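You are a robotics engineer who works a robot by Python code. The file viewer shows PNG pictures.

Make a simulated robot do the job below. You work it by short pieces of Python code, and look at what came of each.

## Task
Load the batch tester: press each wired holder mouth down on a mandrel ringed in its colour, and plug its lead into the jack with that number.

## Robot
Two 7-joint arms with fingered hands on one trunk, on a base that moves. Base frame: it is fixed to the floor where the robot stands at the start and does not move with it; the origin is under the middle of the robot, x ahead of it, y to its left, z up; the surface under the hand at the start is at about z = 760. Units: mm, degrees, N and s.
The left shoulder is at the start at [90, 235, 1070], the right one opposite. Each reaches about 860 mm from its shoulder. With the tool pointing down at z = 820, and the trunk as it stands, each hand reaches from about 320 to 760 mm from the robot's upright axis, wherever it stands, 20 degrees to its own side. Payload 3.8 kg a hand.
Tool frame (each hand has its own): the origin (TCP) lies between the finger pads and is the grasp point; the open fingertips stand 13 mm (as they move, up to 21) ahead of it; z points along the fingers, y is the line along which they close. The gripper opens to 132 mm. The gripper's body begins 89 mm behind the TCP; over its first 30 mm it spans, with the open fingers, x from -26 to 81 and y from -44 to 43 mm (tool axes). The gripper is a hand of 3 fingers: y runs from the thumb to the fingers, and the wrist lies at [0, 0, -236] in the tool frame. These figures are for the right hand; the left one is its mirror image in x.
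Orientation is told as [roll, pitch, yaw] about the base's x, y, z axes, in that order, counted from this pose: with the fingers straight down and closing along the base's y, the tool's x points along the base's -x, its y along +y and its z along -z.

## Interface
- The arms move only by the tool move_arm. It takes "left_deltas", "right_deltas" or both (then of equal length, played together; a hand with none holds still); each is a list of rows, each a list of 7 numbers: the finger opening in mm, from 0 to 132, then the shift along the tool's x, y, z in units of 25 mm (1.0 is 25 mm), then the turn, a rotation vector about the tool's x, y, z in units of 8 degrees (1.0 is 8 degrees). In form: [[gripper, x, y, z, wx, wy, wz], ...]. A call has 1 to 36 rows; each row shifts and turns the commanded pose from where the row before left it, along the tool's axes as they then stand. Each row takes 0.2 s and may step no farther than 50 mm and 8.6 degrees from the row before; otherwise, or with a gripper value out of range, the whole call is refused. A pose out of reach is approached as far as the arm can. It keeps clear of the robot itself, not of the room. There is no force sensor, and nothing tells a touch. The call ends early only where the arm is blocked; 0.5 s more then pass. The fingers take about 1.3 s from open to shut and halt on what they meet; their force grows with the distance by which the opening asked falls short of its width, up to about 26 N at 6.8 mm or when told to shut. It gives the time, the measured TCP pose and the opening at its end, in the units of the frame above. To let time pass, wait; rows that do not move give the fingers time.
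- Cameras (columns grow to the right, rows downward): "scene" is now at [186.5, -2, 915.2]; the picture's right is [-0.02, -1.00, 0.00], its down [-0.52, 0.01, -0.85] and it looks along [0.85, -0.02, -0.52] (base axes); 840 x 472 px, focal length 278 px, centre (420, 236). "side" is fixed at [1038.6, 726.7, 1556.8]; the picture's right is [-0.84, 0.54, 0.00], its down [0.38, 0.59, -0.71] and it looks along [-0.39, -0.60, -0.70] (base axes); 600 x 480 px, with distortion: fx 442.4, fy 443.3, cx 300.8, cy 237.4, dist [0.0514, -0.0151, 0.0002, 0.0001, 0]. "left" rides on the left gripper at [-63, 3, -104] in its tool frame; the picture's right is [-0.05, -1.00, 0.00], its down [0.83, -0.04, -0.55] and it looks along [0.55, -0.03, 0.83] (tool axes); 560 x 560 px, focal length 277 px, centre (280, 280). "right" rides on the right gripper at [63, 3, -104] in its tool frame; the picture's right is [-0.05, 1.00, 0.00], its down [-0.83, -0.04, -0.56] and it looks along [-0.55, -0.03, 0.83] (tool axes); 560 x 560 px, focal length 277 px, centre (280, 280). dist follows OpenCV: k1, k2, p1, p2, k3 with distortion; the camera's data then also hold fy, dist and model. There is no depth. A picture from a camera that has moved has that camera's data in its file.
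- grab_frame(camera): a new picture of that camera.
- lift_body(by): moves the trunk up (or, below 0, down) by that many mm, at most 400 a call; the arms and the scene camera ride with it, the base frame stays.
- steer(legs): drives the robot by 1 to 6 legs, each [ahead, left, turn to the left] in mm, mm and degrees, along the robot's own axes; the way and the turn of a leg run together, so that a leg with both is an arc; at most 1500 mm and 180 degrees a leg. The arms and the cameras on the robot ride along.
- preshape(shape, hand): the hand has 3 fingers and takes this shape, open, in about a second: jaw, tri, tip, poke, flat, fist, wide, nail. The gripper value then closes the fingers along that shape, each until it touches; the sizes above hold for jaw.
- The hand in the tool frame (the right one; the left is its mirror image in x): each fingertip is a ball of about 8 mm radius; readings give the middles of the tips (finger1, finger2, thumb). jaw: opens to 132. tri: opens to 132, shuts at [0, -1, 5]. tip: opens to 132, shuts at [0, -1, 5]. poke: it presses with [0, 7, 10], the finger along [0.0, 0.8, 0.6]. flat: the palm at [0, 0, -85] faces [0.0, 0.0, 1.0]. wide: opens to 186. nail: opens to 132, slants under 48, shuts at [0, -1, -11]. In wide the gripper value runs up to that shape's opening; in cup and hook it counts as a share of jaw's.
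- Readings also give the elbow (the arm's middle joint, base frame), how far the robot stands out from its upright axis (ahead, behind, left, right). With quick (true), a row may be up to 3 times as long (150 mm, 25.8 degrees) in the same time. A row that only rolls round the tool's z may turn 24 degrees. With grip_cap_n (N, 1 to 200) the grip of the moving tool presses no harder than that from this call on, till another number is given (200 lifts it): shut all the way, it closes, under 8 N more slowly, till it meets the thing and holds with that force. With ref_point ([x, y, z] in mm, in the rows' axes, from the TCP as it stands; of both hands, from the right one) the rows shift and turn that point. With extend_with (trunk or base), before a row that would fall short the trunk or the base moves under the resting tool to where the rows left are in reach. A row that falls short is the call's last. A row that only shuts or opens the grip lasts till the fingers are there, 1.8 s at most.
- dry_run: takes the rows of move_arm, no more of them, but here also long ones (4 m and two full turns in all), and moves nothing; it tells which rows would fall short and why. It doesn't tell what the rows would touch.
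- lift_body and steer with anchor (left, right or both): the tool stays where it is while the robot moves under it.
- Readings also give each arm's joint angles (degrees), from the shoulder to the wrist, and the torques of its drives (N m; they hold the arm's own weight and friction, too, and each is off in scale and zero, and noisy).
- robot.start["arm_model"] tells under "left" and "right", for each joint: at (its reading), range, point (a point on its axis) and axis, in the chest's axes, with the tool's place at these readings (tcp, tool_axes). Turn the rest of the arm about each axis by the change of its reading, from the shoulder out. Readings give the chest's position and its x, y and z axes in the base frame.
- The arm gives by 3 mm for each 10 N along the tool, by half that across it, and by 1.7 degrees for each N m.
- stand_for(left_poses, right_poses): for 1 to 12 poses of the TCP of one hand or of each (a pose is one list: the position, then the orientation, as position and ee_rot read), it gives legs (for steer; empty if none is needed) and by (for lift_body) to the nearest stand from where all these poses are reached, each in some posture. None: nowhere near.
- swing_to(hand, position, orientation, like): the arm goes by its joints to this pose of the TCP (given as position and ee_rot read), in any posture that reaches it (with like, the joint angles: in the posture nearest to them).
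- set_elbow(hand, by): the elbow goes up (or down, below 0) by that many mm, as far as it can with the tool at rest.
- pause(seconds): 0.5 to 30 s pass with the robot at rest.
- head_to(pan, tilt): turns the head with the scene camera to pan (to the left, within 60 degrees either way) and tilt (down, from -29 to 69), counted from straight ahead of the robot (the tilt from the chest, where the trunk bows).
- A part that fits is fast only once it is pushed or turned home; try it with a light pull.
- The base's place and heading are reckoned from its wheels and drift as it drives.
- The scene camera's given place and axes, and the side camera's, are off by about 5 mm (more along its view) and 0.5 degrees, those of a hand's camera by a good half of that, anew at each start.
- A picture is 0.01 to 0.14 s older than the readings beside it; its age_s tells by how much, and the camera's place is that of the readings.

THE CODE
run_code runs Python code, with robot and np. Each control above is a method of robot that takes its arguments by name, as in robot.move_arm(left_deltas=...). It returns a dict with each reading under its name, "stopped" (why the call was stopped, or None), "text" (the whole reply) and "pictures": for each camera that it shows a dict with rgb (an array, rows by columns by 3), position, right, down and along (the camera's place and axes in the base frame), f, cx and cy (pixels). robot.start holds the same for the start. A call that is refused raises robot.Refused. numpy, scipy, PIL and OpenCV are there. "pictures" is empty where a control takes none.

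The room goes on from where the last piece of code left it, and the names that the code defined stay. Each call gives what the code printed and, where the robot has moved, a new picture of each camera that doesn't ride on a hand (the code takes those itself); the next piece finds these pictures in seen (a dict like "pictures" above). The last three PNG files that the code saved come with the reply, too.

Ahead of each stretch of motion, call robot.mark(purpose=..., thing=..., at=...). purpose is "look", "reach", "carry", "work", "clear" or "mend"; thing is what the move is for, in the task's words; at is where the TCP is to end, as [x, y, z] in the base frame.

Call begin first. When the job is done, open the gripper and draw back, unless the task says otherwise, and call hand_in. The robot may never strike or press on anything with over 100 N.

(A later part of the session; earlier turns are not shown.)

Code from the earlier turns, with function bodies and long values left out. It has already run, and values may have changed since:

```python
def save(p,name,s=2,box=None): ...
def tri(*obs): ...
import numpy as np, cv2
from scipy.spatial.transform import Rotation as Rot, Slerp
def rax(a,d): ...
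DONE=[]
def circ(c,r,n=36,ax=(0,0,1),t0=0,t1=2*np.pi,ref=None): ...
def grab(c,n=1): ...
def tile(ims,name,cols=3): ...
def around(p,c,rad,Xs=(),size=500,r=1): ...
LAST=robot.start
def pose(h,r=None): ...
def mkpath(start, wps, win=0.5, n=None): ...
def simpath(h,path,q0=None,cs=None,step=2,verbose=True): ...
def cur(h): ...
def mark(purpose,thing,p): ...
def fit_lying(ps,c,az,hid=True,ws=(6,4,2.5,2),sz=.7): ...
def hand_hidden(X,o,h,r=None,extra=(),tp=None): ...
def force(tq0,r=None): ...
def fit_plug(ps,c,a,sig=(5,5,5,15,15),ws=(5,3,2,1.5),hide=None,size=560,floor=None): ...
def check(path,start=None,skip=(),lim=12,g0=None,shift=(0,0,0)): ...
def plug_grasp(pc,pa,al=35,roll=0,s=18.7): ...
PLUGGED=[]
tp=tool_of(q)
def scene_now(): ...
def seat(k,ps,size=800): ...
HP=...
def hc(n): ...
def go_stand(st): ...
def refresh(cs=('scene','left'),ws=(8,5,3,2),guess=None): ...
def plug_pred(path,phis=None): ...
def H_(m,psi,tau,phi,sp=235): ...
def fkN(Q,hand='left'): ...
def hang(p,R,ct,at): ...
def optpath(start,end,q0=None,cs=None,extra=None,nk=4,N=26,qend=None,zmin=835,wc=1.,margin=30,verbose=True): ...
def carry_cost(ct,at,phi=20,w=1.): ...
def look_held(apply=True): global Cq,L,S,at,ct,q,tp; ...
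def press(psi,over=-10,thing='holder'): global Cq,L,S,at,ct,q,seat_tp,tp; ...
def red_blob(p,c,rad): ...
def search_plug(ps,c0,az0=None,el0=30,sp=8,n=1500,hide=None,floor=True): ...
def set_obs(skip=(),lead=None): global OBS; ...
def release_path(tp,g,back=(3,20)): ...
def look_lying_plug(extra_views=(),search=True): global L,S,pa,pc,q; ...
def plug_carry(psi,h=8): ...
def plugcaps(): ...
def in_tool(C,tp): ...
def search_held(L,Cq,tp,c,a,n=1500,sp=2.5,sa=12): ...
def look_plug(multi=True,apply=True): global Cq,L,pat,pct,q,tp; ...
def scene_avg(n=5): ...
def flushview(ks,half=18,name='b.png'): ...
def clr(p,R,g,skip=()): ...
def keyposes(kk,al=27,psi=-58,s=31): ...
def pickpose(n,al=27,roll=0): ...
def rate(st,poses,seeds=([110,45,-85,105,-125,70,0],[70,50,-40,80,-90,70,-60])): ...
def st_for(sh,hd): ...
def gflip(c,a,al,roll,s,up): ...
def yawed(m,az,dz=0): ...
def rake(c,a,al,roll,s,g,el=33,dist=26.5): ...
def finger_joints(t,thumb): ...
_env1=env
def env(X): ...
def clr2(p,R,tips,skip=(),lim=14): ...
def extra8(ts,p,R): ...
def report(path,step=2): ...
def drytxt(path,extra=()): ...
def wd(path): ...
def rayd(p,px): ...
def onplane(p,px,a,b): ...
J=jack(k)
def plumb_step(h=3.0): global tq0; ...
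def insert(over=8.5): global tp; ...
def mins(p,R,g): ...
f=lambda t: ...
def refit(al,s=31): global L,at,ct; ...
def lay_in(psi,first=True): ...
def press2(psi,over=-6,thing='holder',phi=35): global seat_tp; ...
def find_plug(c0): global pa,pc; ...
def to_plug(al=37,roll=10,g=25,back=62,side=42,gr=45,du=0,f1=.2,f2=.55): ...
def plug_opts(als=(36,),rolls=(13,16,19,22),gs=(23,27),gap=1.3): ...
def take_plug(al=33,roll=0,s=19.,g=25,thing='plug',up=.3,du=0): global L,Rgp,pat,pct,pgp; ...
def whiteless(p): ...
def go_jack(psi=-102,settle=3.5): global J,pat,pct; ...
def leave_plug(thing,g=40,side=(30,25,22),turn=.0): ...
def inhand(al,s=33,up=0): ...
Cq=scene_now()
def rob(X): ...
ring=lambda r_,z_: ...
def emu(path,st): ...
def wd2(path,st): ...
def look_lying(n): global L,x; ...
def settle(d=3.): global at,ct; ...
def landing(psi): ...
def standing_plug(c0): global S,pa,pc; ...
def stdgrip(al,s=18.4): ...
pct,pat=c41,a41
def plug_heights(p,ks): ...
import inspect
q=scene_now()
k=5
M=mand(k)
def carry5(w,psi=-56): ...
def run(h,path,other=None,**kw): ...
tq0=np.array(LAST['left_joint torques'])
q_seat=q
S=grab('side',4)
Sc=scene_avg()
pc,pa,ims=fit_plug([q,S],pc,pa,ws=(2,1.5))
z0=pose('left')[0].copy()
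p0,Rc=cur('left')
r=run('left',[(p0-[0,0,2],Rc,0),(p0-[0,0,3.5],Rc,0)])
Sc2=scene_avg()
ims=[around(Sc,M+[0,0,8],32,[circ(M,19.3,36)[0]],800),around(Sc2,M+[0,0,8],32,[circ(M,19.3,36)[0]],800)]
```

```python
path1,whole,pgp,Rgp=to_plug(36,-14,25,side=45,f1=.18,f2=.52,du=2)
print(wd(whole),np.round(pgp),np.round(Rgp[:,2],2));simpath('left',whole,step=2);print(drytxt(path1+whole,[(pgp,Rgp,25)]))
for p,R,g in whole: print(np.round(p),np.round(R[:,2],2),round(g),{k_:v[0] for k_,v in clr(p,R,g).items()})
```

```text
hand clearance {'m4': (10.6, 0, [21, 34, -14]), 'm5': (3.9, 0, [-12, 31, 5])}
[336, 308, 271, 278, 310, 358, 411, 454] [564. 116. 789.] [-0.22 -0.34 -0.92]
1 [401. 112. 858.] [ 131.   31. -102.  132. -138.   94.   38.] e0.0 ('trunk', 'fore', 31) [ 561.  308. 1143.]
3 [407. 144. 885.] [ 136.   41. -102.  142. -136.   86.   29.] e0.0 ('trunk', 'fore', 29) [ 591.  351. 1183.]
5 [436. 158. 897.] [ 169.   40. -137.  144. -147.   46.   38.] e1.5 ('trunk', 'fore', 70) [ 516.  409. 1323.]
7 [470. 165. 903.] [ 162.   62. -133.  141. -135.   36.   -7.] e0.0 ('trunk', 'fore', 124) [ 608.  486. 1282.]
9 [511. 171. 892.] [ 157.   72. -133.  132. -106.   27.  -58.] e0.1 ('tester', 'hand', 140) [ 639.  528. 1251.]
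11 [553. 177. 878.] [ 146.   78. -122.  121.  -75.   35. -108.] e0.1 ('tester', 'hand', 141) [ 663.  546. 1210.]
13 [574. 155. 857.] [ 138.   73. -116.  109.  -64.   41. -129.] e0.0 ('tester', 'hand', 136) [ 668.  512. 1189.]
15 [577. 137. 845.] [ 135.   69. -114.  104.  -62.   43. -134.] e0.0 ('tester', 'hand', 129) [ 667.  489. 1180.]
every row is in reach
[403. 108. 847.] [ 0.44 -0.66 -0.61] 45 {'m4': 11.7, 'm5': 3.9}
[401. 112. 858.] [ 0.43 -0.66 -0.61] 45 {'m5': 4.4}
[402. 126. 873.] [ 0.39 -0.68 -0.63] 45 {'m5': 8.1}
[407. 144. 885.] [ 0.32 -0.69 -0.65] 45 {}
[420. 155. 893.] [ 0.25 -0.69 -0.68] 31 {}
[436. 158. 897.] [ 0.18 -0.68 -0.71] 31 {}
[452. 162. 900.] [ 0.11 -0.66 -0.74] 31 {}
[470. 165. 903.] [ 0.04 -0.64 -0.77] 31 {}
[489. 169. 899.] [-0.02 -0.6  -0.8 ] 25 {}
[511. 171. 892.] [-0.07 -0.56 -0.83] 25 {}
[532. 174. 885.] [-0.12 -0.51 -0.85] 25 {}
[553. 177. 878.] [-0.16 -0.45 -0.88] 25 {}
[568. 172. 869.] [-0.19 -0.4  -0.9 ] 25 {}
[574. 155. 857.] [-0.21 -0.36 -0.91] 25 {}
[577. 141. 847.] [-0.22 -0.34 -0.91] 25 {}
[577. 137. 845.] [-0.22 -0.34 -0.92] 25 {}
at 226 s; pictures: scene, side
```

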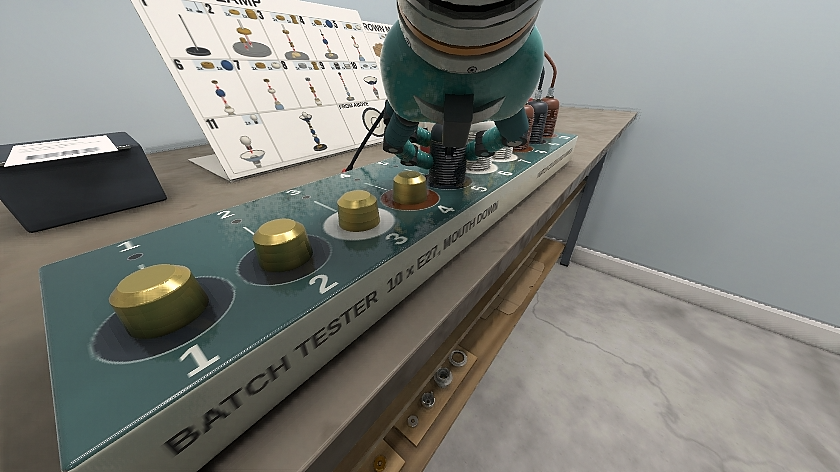

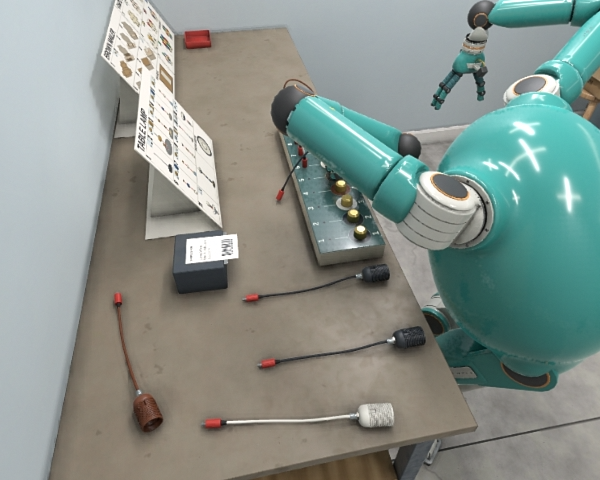

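```python
def to_plug2(al=36,roll=-14,g=25,back=62,side=42,gr=45,du=0,f1=.2,f2=.55,st1=9,st2=8,lift=46):
    pgp,Rgp=plug_grasp(pc,pa,al,roll,18.5);pgp=pgp+du*Rgp[:,1];pre=pgp-back*Rgp[:,2]
    path1,pn,Rn=release_path(seat_tp,gr);Rm=Slerp([0,1],Rot.from_matrix([Rn,Rgp]));f=lambda t:Rm(t).as_matrix()
    w1=[(pn-8*Rn[:,2]+[0,0,16],rax([1,0,0],1.5)@f(.02),gr,90),(pn+[4,side,lift],rax([1,0,0],st1)@f(f1),gr,170)]
    a=w1[-1][0];w2=[(np.array([a[0]*.62+pre[0]*.38,a[1]+12,903]),rax([1,0,0],st2)@f(f2),g+6,200),(pre+[-8,36,26],f(.92),g,200),(pre,Rgp,g,130)]
    whole=mkpath((pn,Rn),w1+w2,win=.45)
    set_obs(lead=(k,pc+34*pa));check(whole,start=(pn,Rn),g0=gr,lim=15)
    return path1,whole,pgp,Rgp
path1,whole,pgp,Rgp=to_plug2(36,-14,25,side=43,f1=.15,f2=.52,du=2)
print(wd(whole));simpath('left',whole,step=2);print(drytxt(path1+whole,[(pgp,Rgp,25)]))
for p,R,g in whole: print(np.round(p),np.round(R[:,2],2),round(g),{k_:v[0] for k_,v in clr(p,R,g).items()})
```

```text
hand clearance {'m4': (10.6, 0, [21, 34, -14]), 'm5': (3.9, 0, [-12, 31, 5])}
[336, 320, 301, 305, 328, 363, 410, 454]
1 [401. 112. 858.] [ 131.   31. -101.  131. -136.   94.   37.] e0.0 ('trunk', 'fore', 34) [ 561.  308. 1144.]
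3 [406. 140. 883.] [ 136.   40.  -98.  137. -126.   86.   24.] e0.0 ('trunk', 'fore', 40) [ 587.  346. 1182.]
5 [430. 154. 895.] [ 138.   54.  -99.  140. -122.   72.    2.] e0.0 ('trunk', 'fore', 74) [ 626.  409. 1200.]
7 [461. 160. 901.] [ 139.   66. -101.  137. -113.   57.  -27.] e0.0 ('trunk', 'fore', 123) [ 653.  473. 1203.]
9 [501. 166. 893.] [ 136.   75. -103.  131. -100.   48.  -62.] e0.0 ('mand', 'hand', 144) [ 669.  520. 1189.]
11 [546. 171. 879.] [ 130.   80. -101.  122.  -83.   46. -100.] e0.0 ('tester', 'hand', 140) [ 679.  546. 1168.]
13 [574. 154. 858.] [ 124.   76.  -98.  110.  -73.   50. -124.] e0.0 ('tester', 'hand', 136) [ 683.  524. 1149.]
15 [577. 137. 845.] [ 122.   71.  -97.  104.  -71.   51. -129.] e0.0 ('tester', 'hand', 129) [ 682.  501. 1140.]
every row is in reach
[403. 108. 847.] [ 0.44 -0.66 -0.61] 45 {'m4': 11.8, 'm5': 3.9}
[401. 112. 858.] [ 0.43 -0.65 -0.63] 45 {'m5': 4.5}
[402. 123. 872.] [ 0.4  -0.63 -0.67] 45 {'m5': 6.9}
[406. 140. 883.] [ 0.35 -0.6  -0.72] 45 {}
[415. 151. 891.] [ 0.29 -0.58 -0.76] 31 {}
[430. 154. 895.] [ 0.22 -0.58 -0.79] 31 {}
[446. 157. 898.] [ 0.15 -0.56 -0.81] 31 {}
[461. 160. 901.] [ 0.08 -0.54 -0.84] 31 {}
[479. 163. 900.] [ 0.02 -0.52 -0.86] 25 {}
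[501. 166. 893.] [-0.04 -0.5  -0.87] 25 {}
[524. 168. 886.] [-0.1  -0.47 -0.88] 25 {}
[546. 171. 879.] [-0.15 -0.44 -0.89] 25 {}
[565. 169. 870.] [-0.19 -0.4  -0.9 ] 25 {}
[574. 154. 858.] [-0.21 -0.37 -0.91] 25 {}
[577. 141. 848.] [-0.22 -0.34 -0.91] 25 {}
[577. 137. 845.] [-0.22 -0.34 -0.92] 25 {}
at 226 s; pictures: scene, side
```

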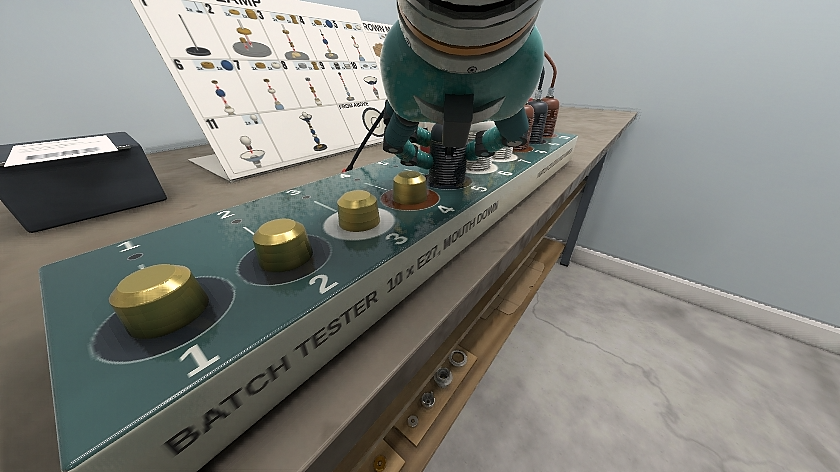

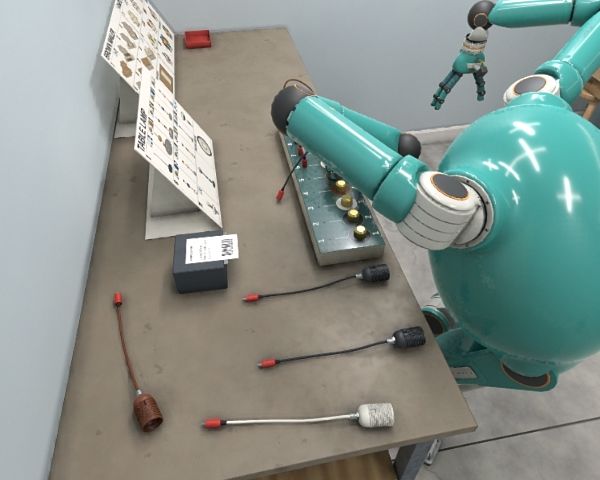

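```python
mark('clear','black holder on mandrel 5',whole[3][0]);r=run('left',path1)
mark('reach','plug of holder 5',pgp);r=run('left',whole)
look_lying_plug([grab('side',4)])
```

```text
t 227.4 stopped None | tcp [400.31 105.97 843.39] z [ 0.45 -0.65 -0.61] grip 45.0 q [129.5, 28.6, -102.6, 129.3, -138.7, 95.2, 39.9] elb [ 557.  301. 1129.]
   off cmd [-2.84 -1.24 -0.58] 0.35 deg
t 231.1 stopped None | tcp [573.63 135.83 845.09] z [-0.21 -0.34 -0.92] grip 24.2 q [125.2, 70.2, -102.3, 104.0, -69.2, 48.2, -129.5] elb [ 680.  496. 1155.]
   off cmd [-3.74 -1.6  -0.2 ] 0.29 deg
locate n 76 true-cmd [-0.06 -0.31  0.26  0.04  0.01  0.08] pic-cmd [-0.56 -1.53  1.13] sd [0.39 0.43 0.34]
[(np.float64(32.3), [566.0, 118.0, 779.0, -150.0, 56.0]), (np.float64(32.3), [566.0, 118.0, 779.0, -150.0, 56.0]), (np.float64(32.3), [566.0, 118.0, 779.0, -150.0, 56.0])]
plug mid [565.79 117.57 776.09] axis [-0.47 -0.25  0.84] az -152 el 58 tip [575.92 122.99 758.04] sd [0.2  0.21 1.99 1.18 0.93]
at 231 s; pictures: scene, side, a.png
```

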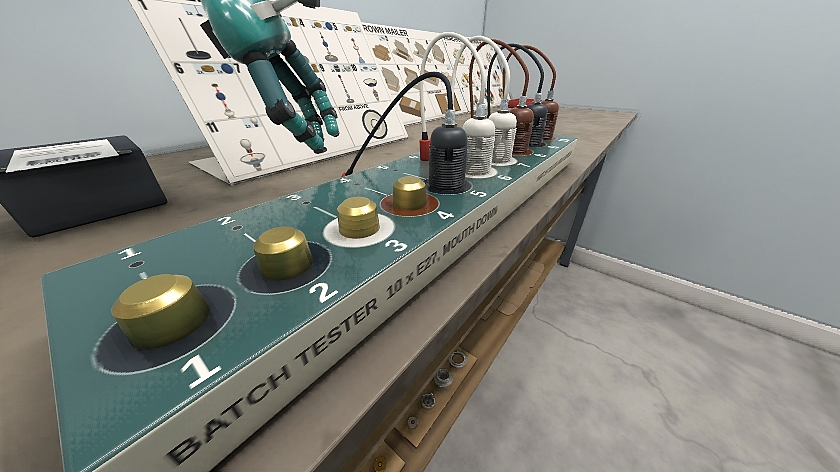

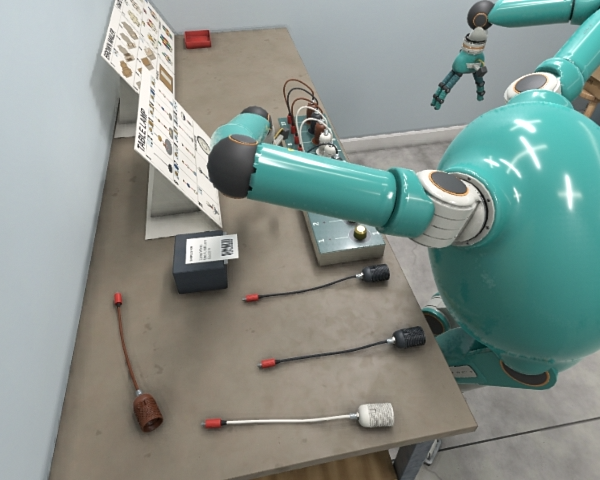

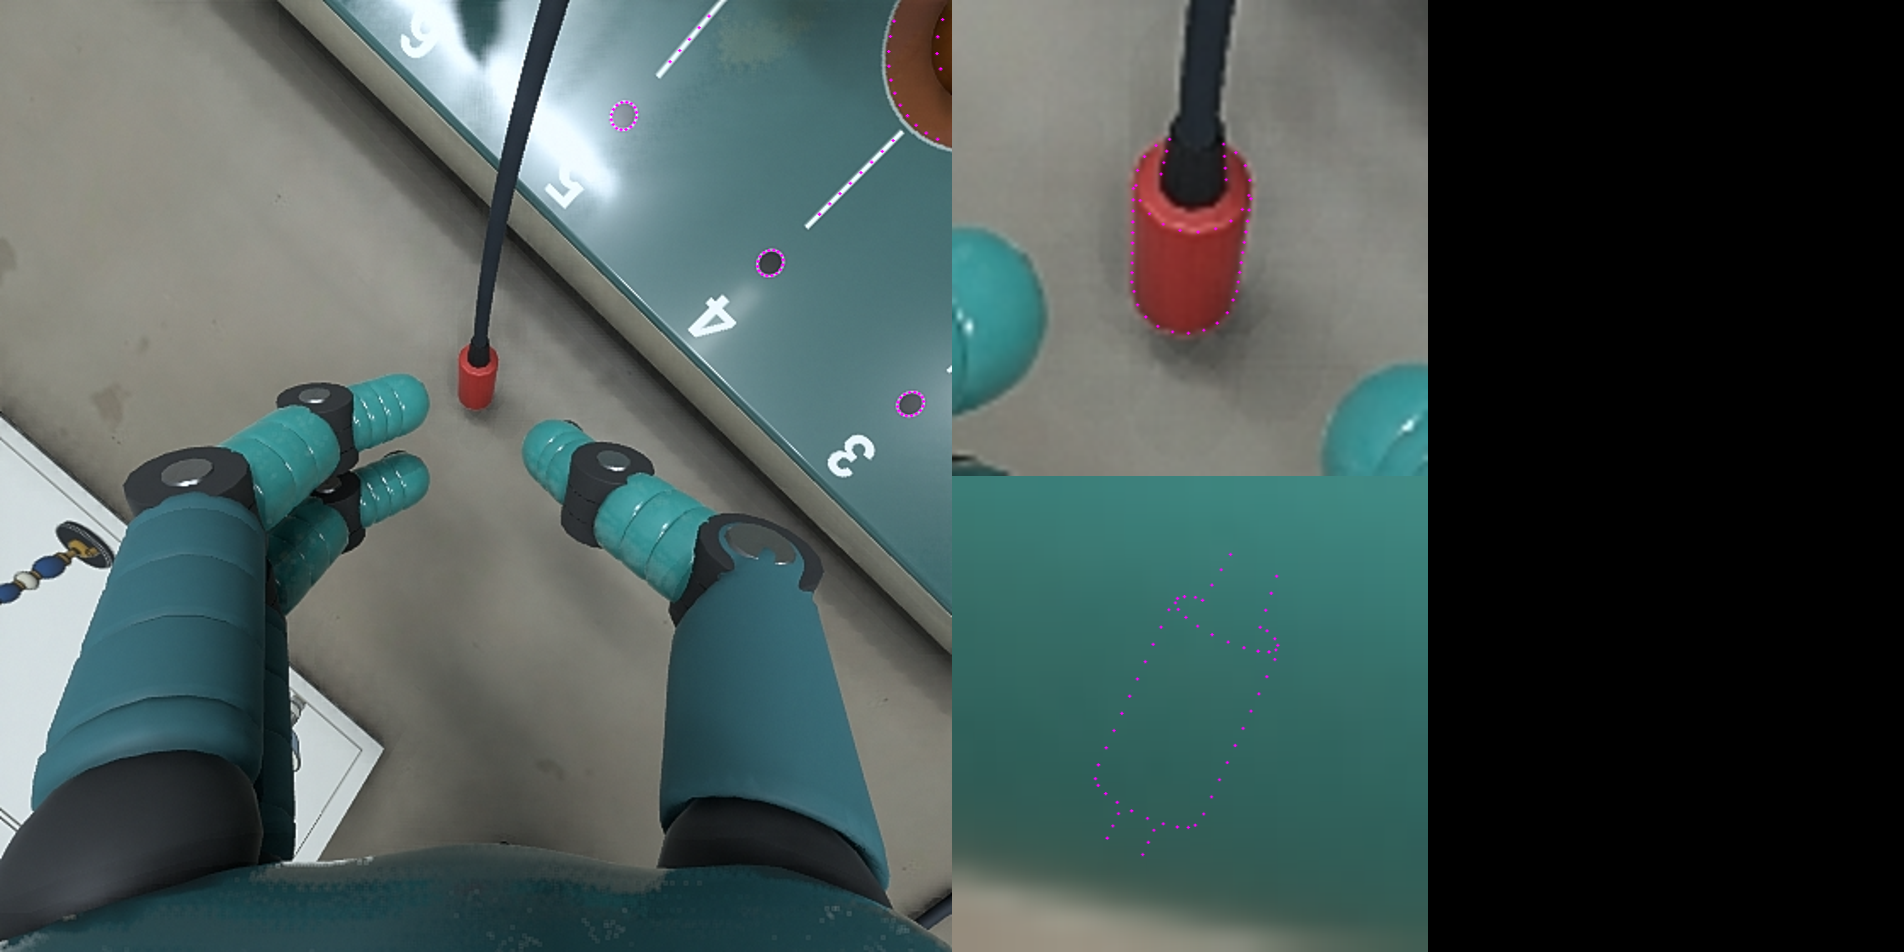

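```python
hid=lambda X:hand_hidden(X,q['position'],'left',tp=cur('left'))
pc,pa,ims=fit_plug([q,q_seat],pc+[0,0,2.5],pa,ws=(2.5,1.5),hide=[hid,None]);tile(ims,'a.png')
set_obs(lead=(k,pc+34*pa));plug_opts((36,),(-14,),(22,24))
```

```text
plug mid [565.69 117.68 777.71] axis [-0.47 -0.25  0.85] az -152 el 58 tip [575.7  123.02 759.57] sd [0.16 0.09 0.25 0.47 0.46]
36 -14 22 du 2.3 {'table': 12.7, 'lead': 12.1}
36 -14 24 du 3.3 {'table': 12.9, 'lead': 12.1}
at 231 s; pictures: a.png
```

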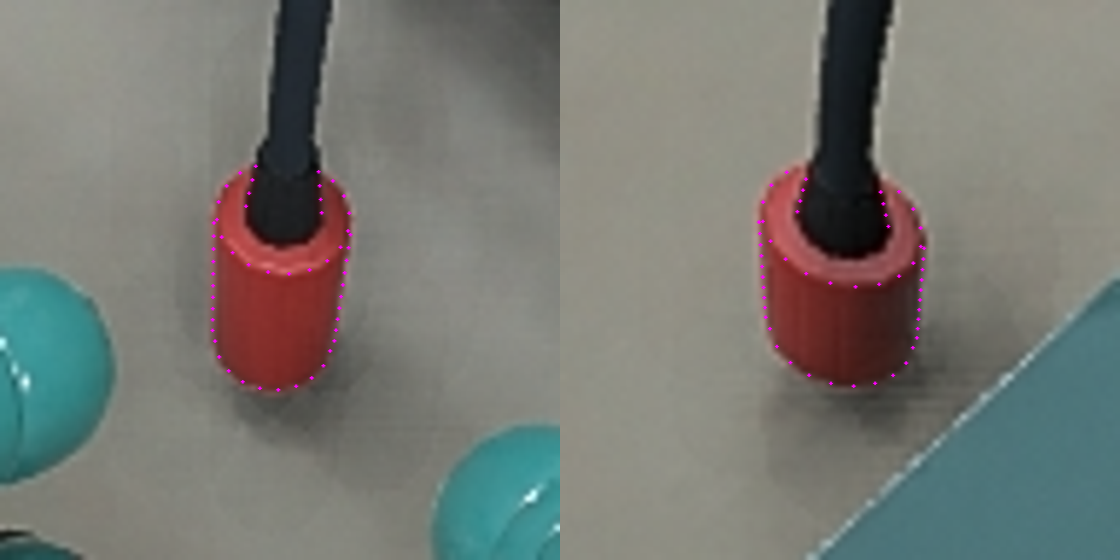

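```python
take_plug(36,-14,18.4,22,'plug of holder 5',up=.8,du=1.5)
print(pct,pat)
```

```text
hand clearance {'lead': (10.2, 4, [-12, 19, 5])}
8 rows: every row is in reach
t 234.0 stopped None | tcp [562.15 114.01 786.79] z [-0.21 -0.34 -0.92] grip 8.7 q [119.5, 62.9, -104.3, 99.8, -74.0, 41.7, -127.0] elb [ 673.  459. 1126.]
   off cmd [-3.   -2.77 -0.79] 0.43 deg
[[-12.1, 7.3, 3.5], [12.2, 14.0, 5.3], [0.3, -9.2, 1.4]]
plug in hand [15.32  0.52 16.84] [-0.64  0.16 -0.75] alpha 48.5 s=18.7 at [3.29 3.5  2.84] sd [0.85 0.29 1.18 0.94 1.22]
[15.32  0.52 16.84] [-0.64  0.16 -0.75]
at 234 s; pictures: scene, side, a.png
```

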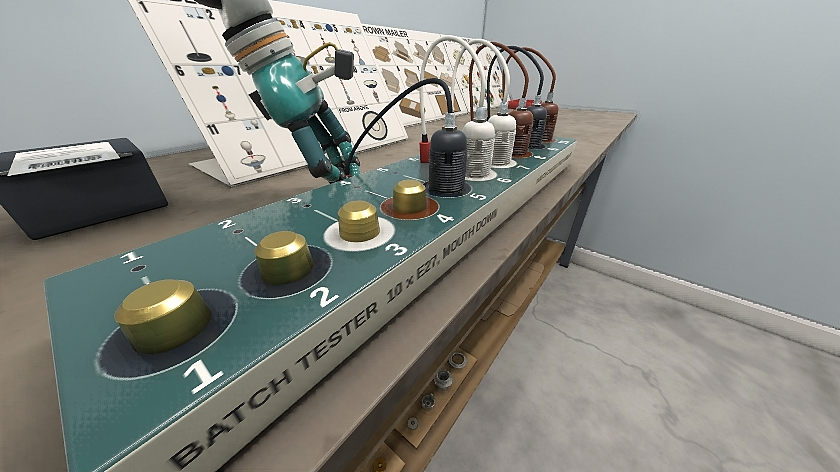

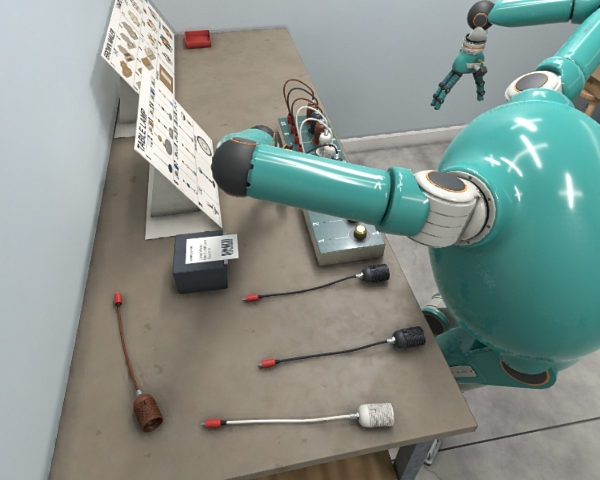

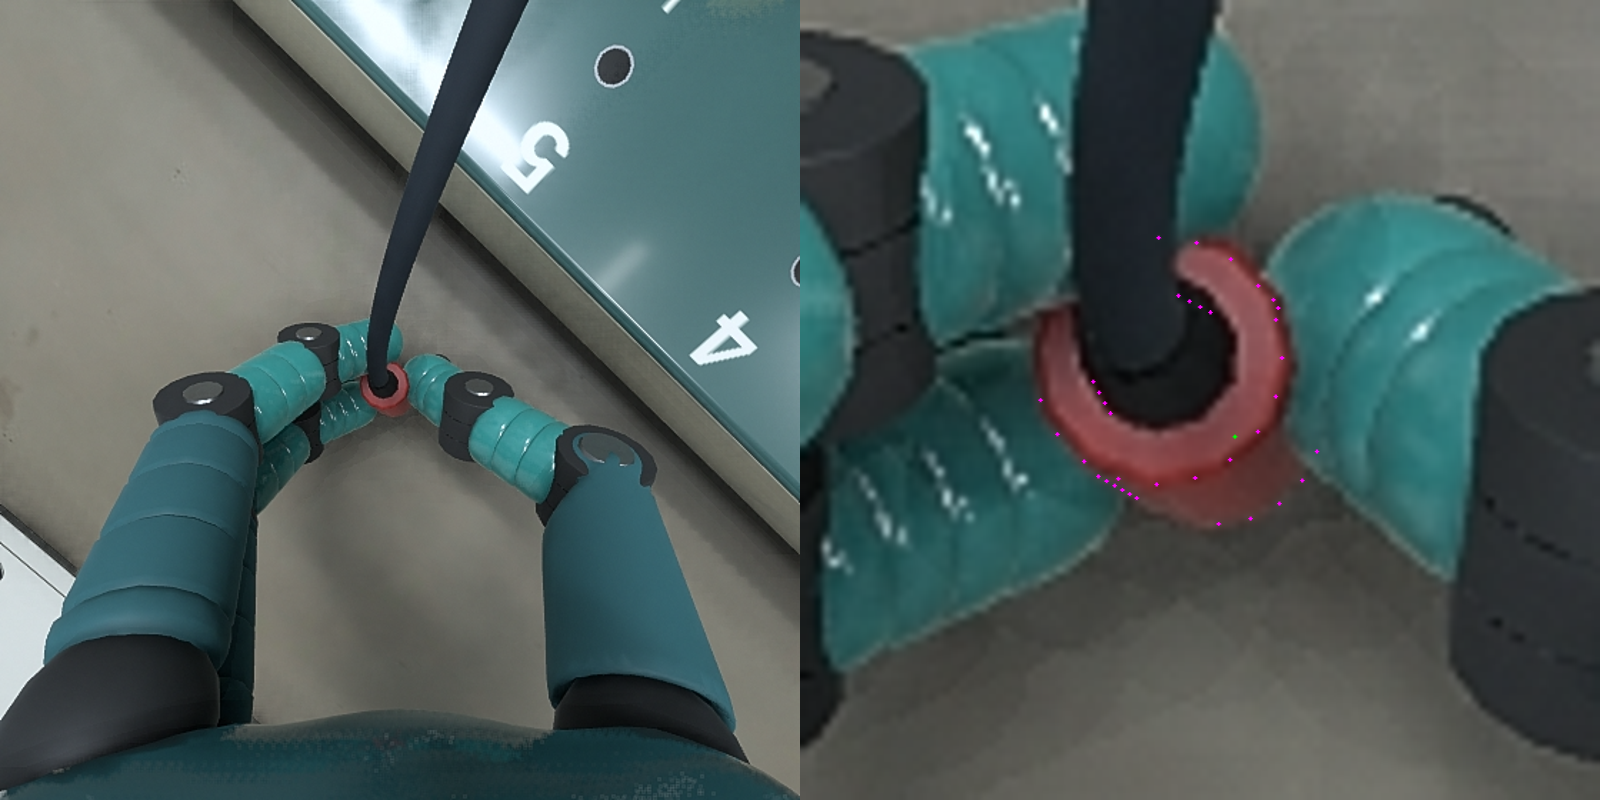

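```python
go_jack(-103,1.0)
```

```text
hand clearance {'tester': (4.6, 10, [12, 13, 5])}
tip [[575.0, 122.0, 761.0], [573.0, 126.0, 794.0], [538.0, 113.0, 829.0], [495.0, 104.0, 830.0], [482.0, 102.0, 818.0]]
[471, 454, 418, 378, 371] alpha 49.45464082105384
10 rows: every row is in reach
t 236.3 stopped None | tcp [473.76  99.39 847.19] z [-0.15 -0.64 -0.76] grip 8.7 q [122.9, 65.1, -102.9, 124.1, -124.8, 34.3, -49.7] elb [ 674.  467. 1151.]
   off cmd [-3.46 -3.52  0.51] 0.40 deg
[[-11.8, 6.0, 4.6], [12.2, 14.0, 5.3], [0.3, -9.2, 1.4]]
locate n 193 true-cmd [-0.7  -1.85  0.8  -0.21  0.04 -0.45] pic-cmd [-1.51 -2.75 -0.21] sd [0.35 0.28 0.16]
[np.float64(44.6), np.float64(44.6), np.float64(44.6), np.float64(43.9), np.float64(35.0)]
plug in hand [13.61  2.3  16.17] [-0.59  0.08 -0.8 ] alpha 53.6 s=18.7 at [2.61 3.87 1.12] sd [0.21 0.44 0.38 0.58 1.79]
plug in hand [13.65  1.02 15.73] [-0.6   0.13 -0.79] alpha 52.2 s=18.7 at [2.47 3.53 0.95] sd [0.21 0.27 0.3  0.48 1.31]
tip-J [-0.63 -2.73  9.29] axis [-0.    0.05  1.  ]
at 236 s; pictures: scene, side, a.png
```

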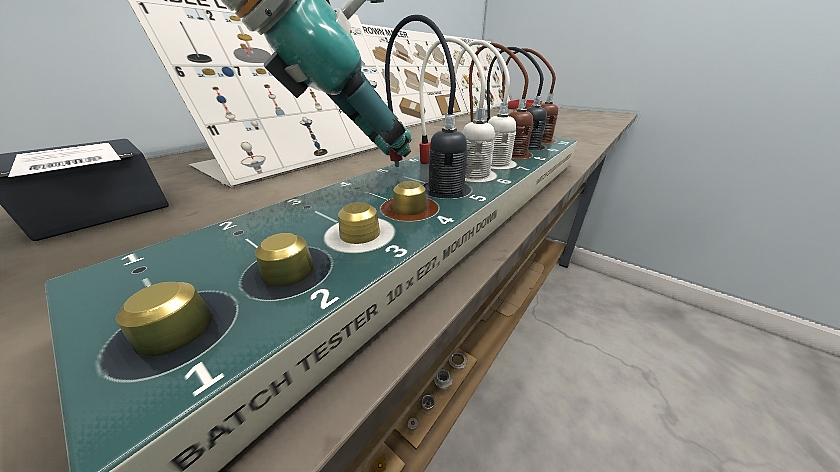

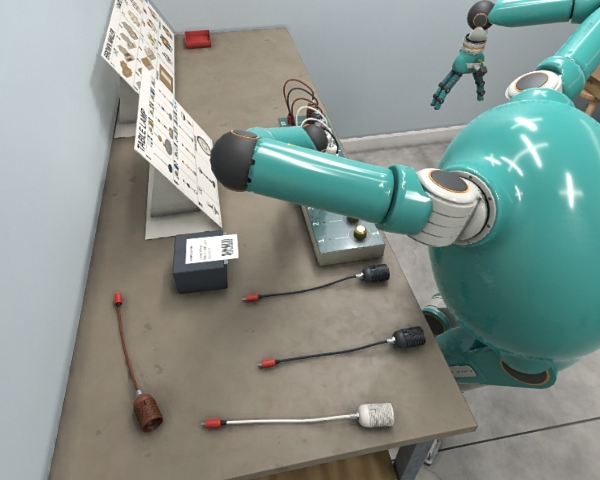

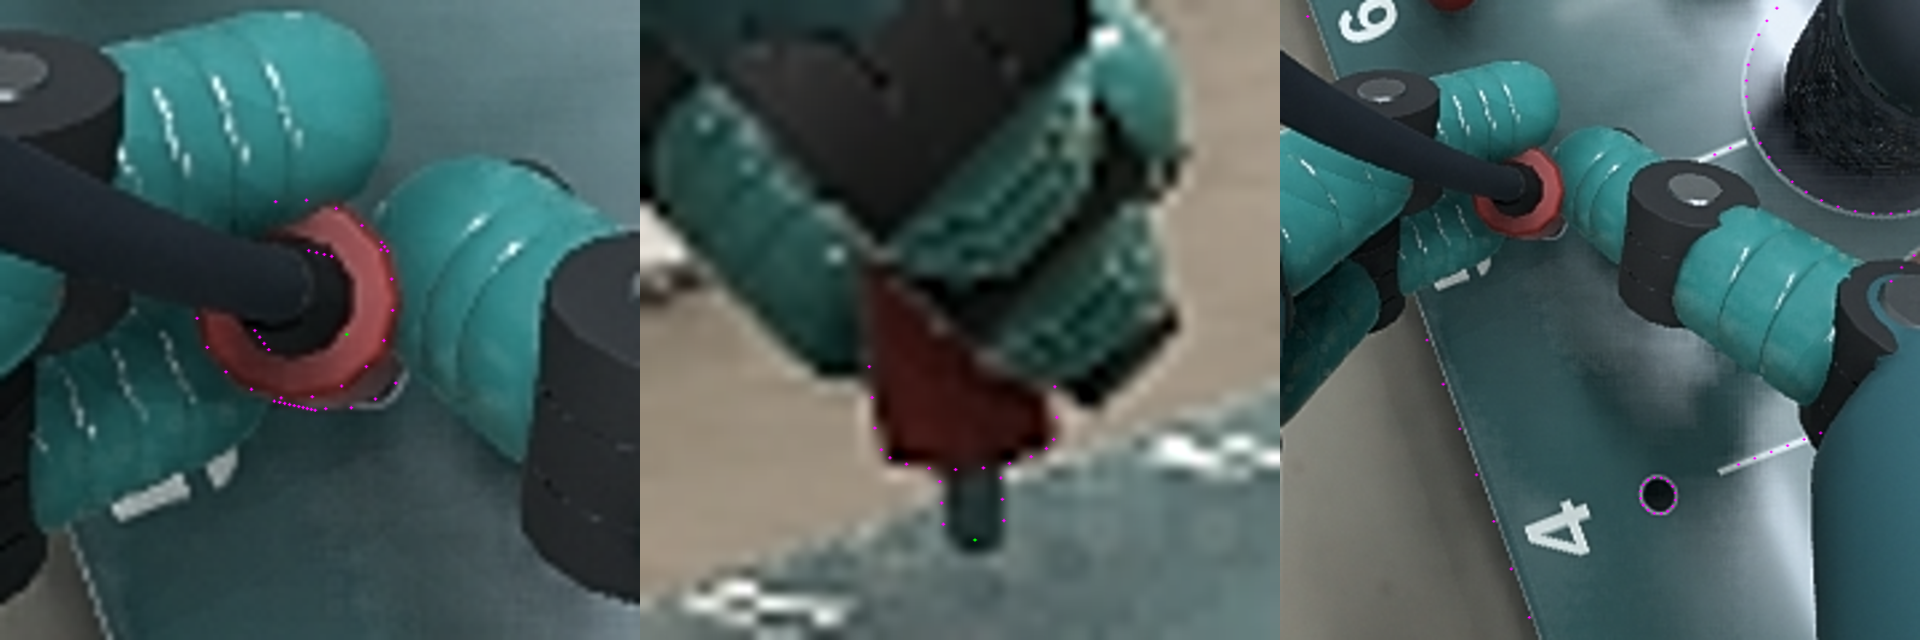

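```python
plumb_step(3.2)
```

```text
t 237.4 stopped None | tcp [476.39 103.17 841.19] z [-0.15 -0.59 -0.79] grip 7.9 q [124.9, 63.9, -104.7, 122.5, -118.4, 34.3, -53.6] elb [ 669.  461. 1156.]
   off cmd [-0.88  0.95 -0.27] 0.55 deg
[[-12.5, 6.3, 3.9], [12.2, 14.0, 5.3], [0.3, -9.2, 1.4]]
locate n 187 true-cmd [ 0.55  1.16  0.08  0.05  0.01 -0.06] pic-cmd [-0.01  0.68 -0.96] sd [0.33 0.28 0.13]
plug in hand [13.58  1.04 16.22] [-0.59  0.14 -0.79] alpha 52.5 s=18.7 at [2.51 3.68 1.38] sd [0.21 0.21 0.31 0.52 0.99]
tip-J [0.38 0.8  2.94] axis [0.01 0.   1.  ]
at 237 s; pictures: scene, side, a.png
```

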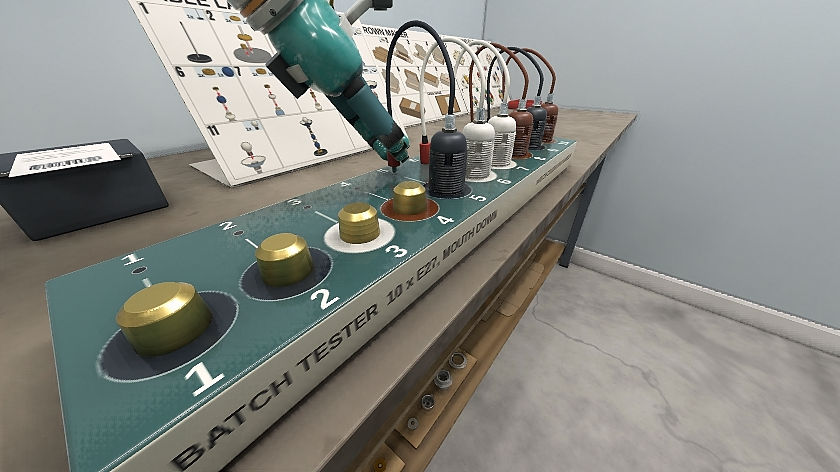

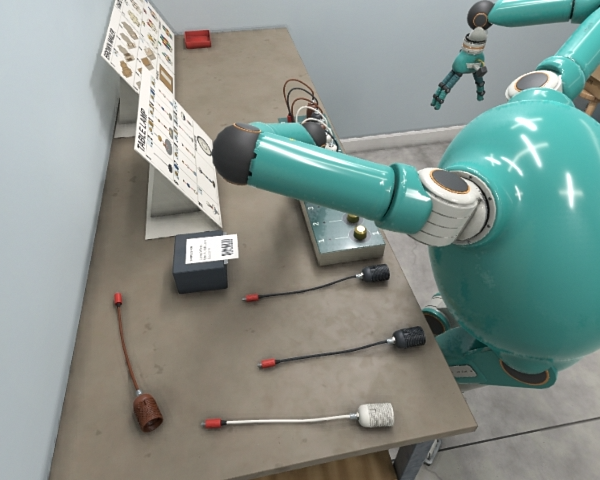

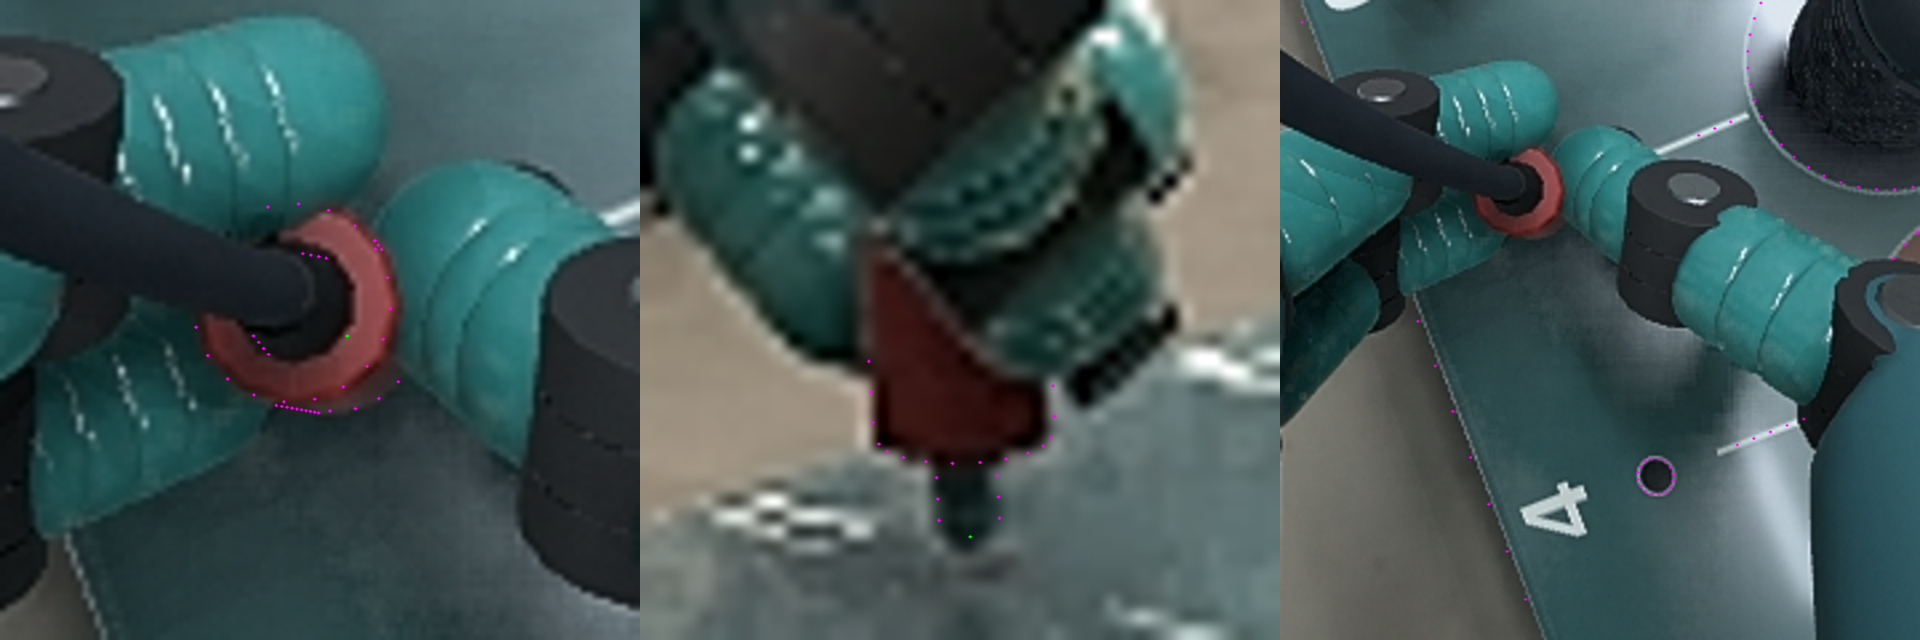

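```python
insert(8.5)
t=np.array(LAST['left_fingertips']);print('tips over top',[(tp[0]+tp[1]@tt-J).round(1).tolist() for tt in t])
```

```text
9 rows: every row is in reach
t 239.4 stopped None | tcp [475.05 101.05 829.39] z [-0.14 -0.6  -0.79] grip 8.5 q [122.6, 62.7, -104.1, 121.8, -121.6, 34.8, -52.2] elb [ 670.  457. 1144.]
   off cmd [-2.11 -1.45  7.72] 0.51 deg
force [ 1.17  1.4  12.65] [[-12.2, 6.0, 4.2], [11.4, 14.1, 3.8], [0.3, -9.2, 1.4]] None
locate n 179 true-cmd [-0.42 -0.8  -1.28 -0.12 -0.02 -0.16] pic-cmd [-0.79 -2.72 -2.1 ] sd [0.31 0.29 0.15]
plug in hand [13.28  0.57 15.05] [-0.59  0.16 -0.79] alpha 52.4 s=18.7 at [2.24 3.48 0.24] sd [0.23 0.32 0.34 0.55 1.61]
tip-J [-0.89 -0.14 -8.64] axis [ 0.01 -0.    1.  ]
tips over top [[-4.9, -13.6, 24.2], [12.3, -0.5, 11.7], [-12.9, 3.0, 16.9]]
at 239 s; pictures: scene, side, a.png, b.png
```

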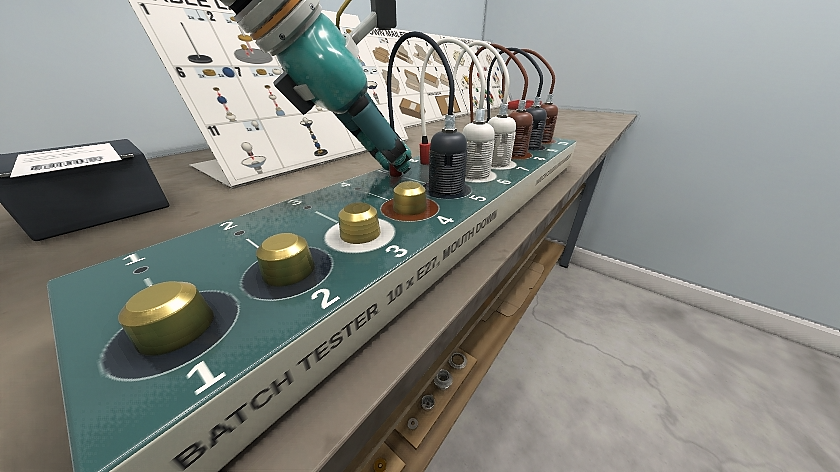

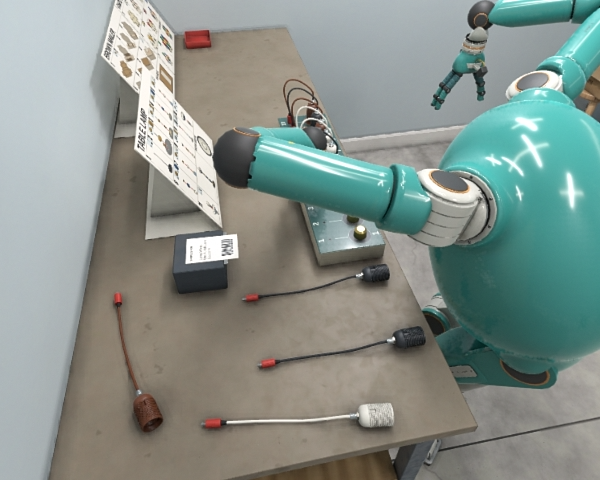

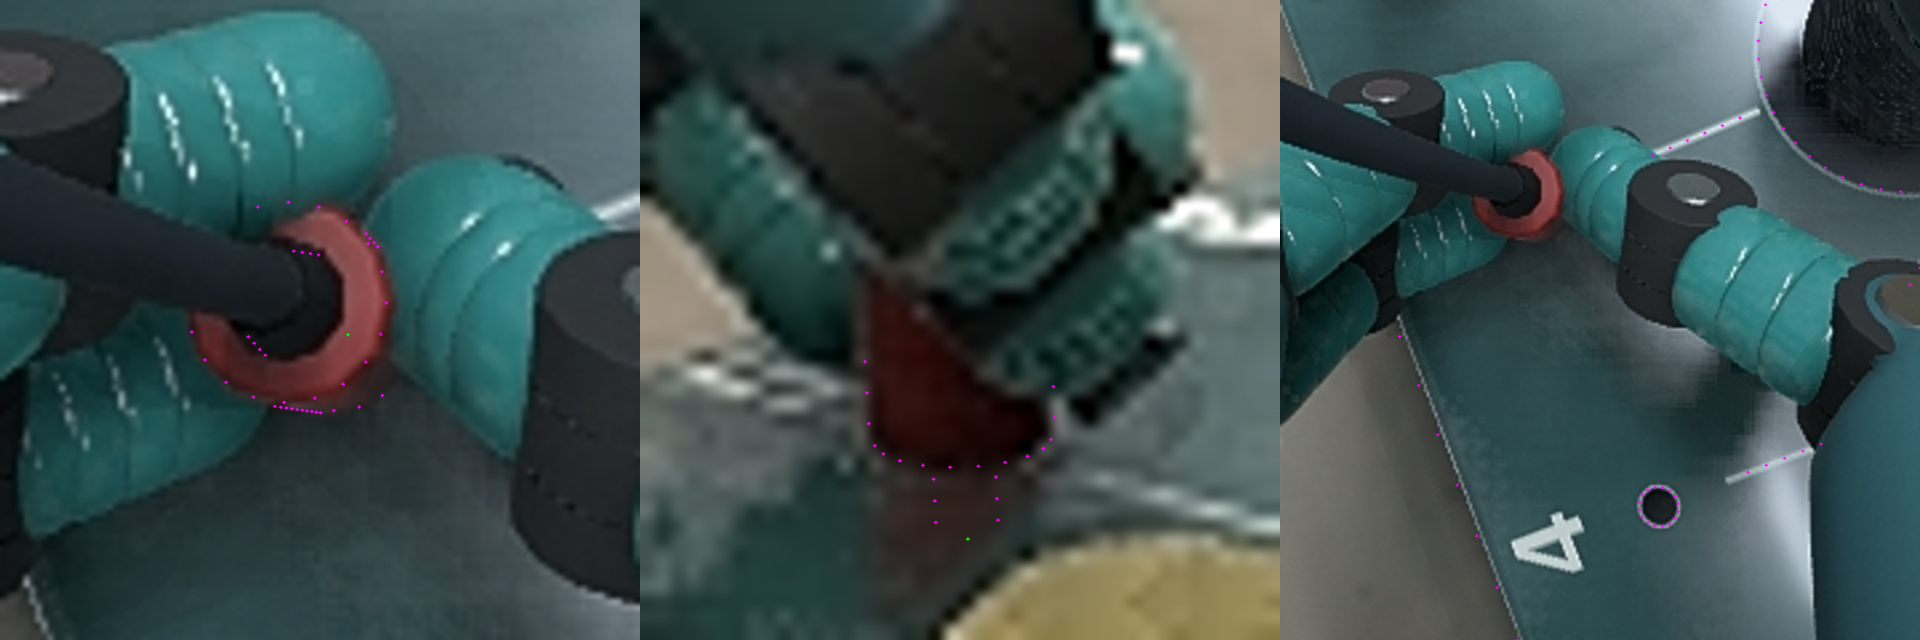

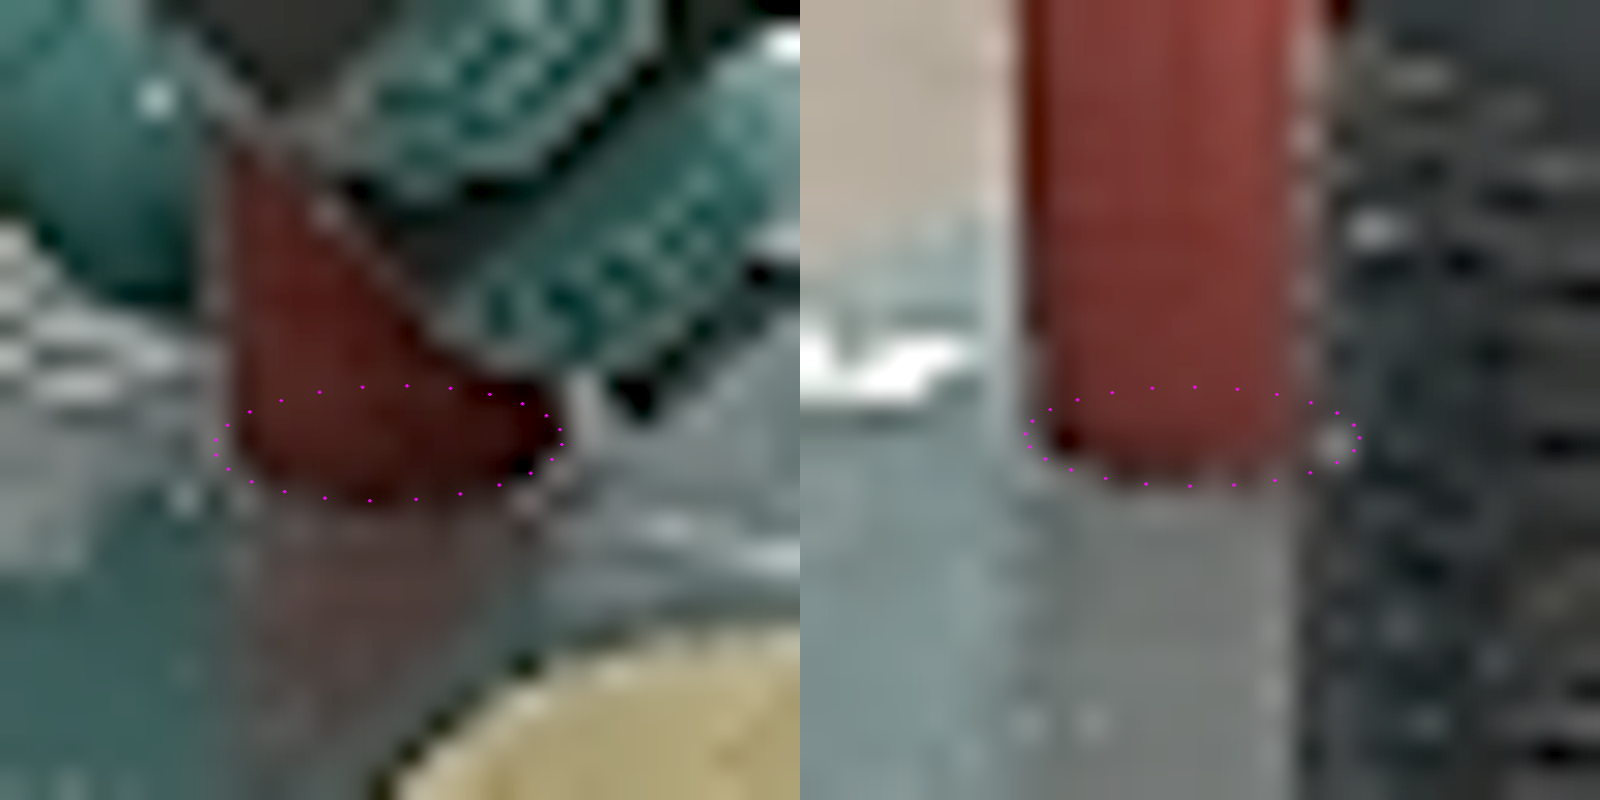

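```python
PLUGGED.append(5)
S=grab('side',4)
for n in HP:
    try:
        x_,sd,im=fit_lying([S],hc(n)[0],HP[n][2],hid=False);print(n,HP[n],x_,sd)
    except Exception as e: print(n,e)
for sh,hd in [((355,710),-50),((355,710),-45),((350,715),-45),((355,715),-42)]:
    st=st_for(sh,hd)
    rate(st,keyposes(4,29,-58)+keyposes(3,36,-56)+[pickpose('B3',27),pickpose('W1',36),pickpose('W1',36,10)])
```

```text
K1 [365, 438, 0] [369.36 439.99 778.67   0.17] [0.62 0.89 0.7  1.25]
K2 [355.9, 614.2, 0.6] [357.13 614.75 778.71   1.03] [0.58 0.62 0.7  0.91]
W1 [470.6, 755.6, -7.3] [470.97 755.75 778.64  -7.31] [0.43 0.53 0.7  0.78]
B3 [885, 688, -66] [882.02 692.65 778.62 -67.28] [0.46 0.51 0.7  1.  ]
(132, 598, -50) ({'table': 48, 'tester': 162}, 'knee u', 361, 'shoulder', array([ 355.,  710., 1058.]))
     place4 e0 q5:15 mand44 | pg4 e0 q6:19 teste56 | ins4 e0 q4:30 teste60 | place3 e0 q4:15 trunk37 | pg3 e0 q6:18 teste56 | ins3 e0 q4:18 teste60 | B3 e0 q6:15 wall60 | W1 e0 q4:9 table50 | W1 e0 q4:11 table48
(142, 579, -45) ({'table': 43, 'tester': 142}, 'knee u', 371, 'shoulder', array([ 355.,  710., 1058.]))
     place4 e0 q5:15 mand44 | pg4 e0 q6:20 teste56 | ins4 e0 q4:30 teste60 | place3 e0 q6:15 trunk17 | pg3 e0 q6:19 teste56 | ins3 e0 q4:18 teste60 | B3 e0 q6:15 wall60 | W1 e0 q4:9 table50 | W1 e0 q4:11 table48
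(137, 584, -45) ({'table': 48, 'tester': 149}, 'knee u', 366, 'shoulder', array([ 350.,  715., 1058.]))
     place4 e0 q5:15 mand44 | pg4 e0 q6:19 teste56 | ins4 e0 q4:32 teste60 | place3 e0 q6:15 trunk24 | pg3 e0 q6:20 teste56 | ins3 e0 q4:19 teste60 | B3 e0 q6:15 wall60 | W1 e0 q4:10 table50 | W1 e0 q4:12 table48
(149, 573, -42) ({'table': 39, 'tester': 133}, 'knee u', 378, 'shoulder', array([ 355.,  715., 1058.]))
     place4 e0 q5:15 trunk41 | pg4 e0 q6:23 teste56 | ins4 e0 q4:31 teste60 | place3 e0 q6:15 trunk9 | pg3 e0 q6:19 teste56 | ins3 e0 q4:19 teste60 | B3 e0 q6:15 wall60 | W1 e0 q4:9 table50 | W1 e0 q4:11 table48
at 239 s; pictures: none, as the robot has not moved
```

```python
q=scene_now();S=grab('side',4)
save(q,'a.png',6,(0,120,200,250));save(S,'b.png',10,(160,220,260,310))
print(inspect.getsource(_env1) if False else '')
X=np.array([[u,v,z] for u in (640,660,680) for v in (300,340) for z in (830,)]);print({k_:np.round(v_) for k_,v_ in env(X).items() if k_=='box'})
```

```text
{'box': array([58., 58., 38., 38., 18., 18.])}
at 239 s; pictures: a.png, b.png
```

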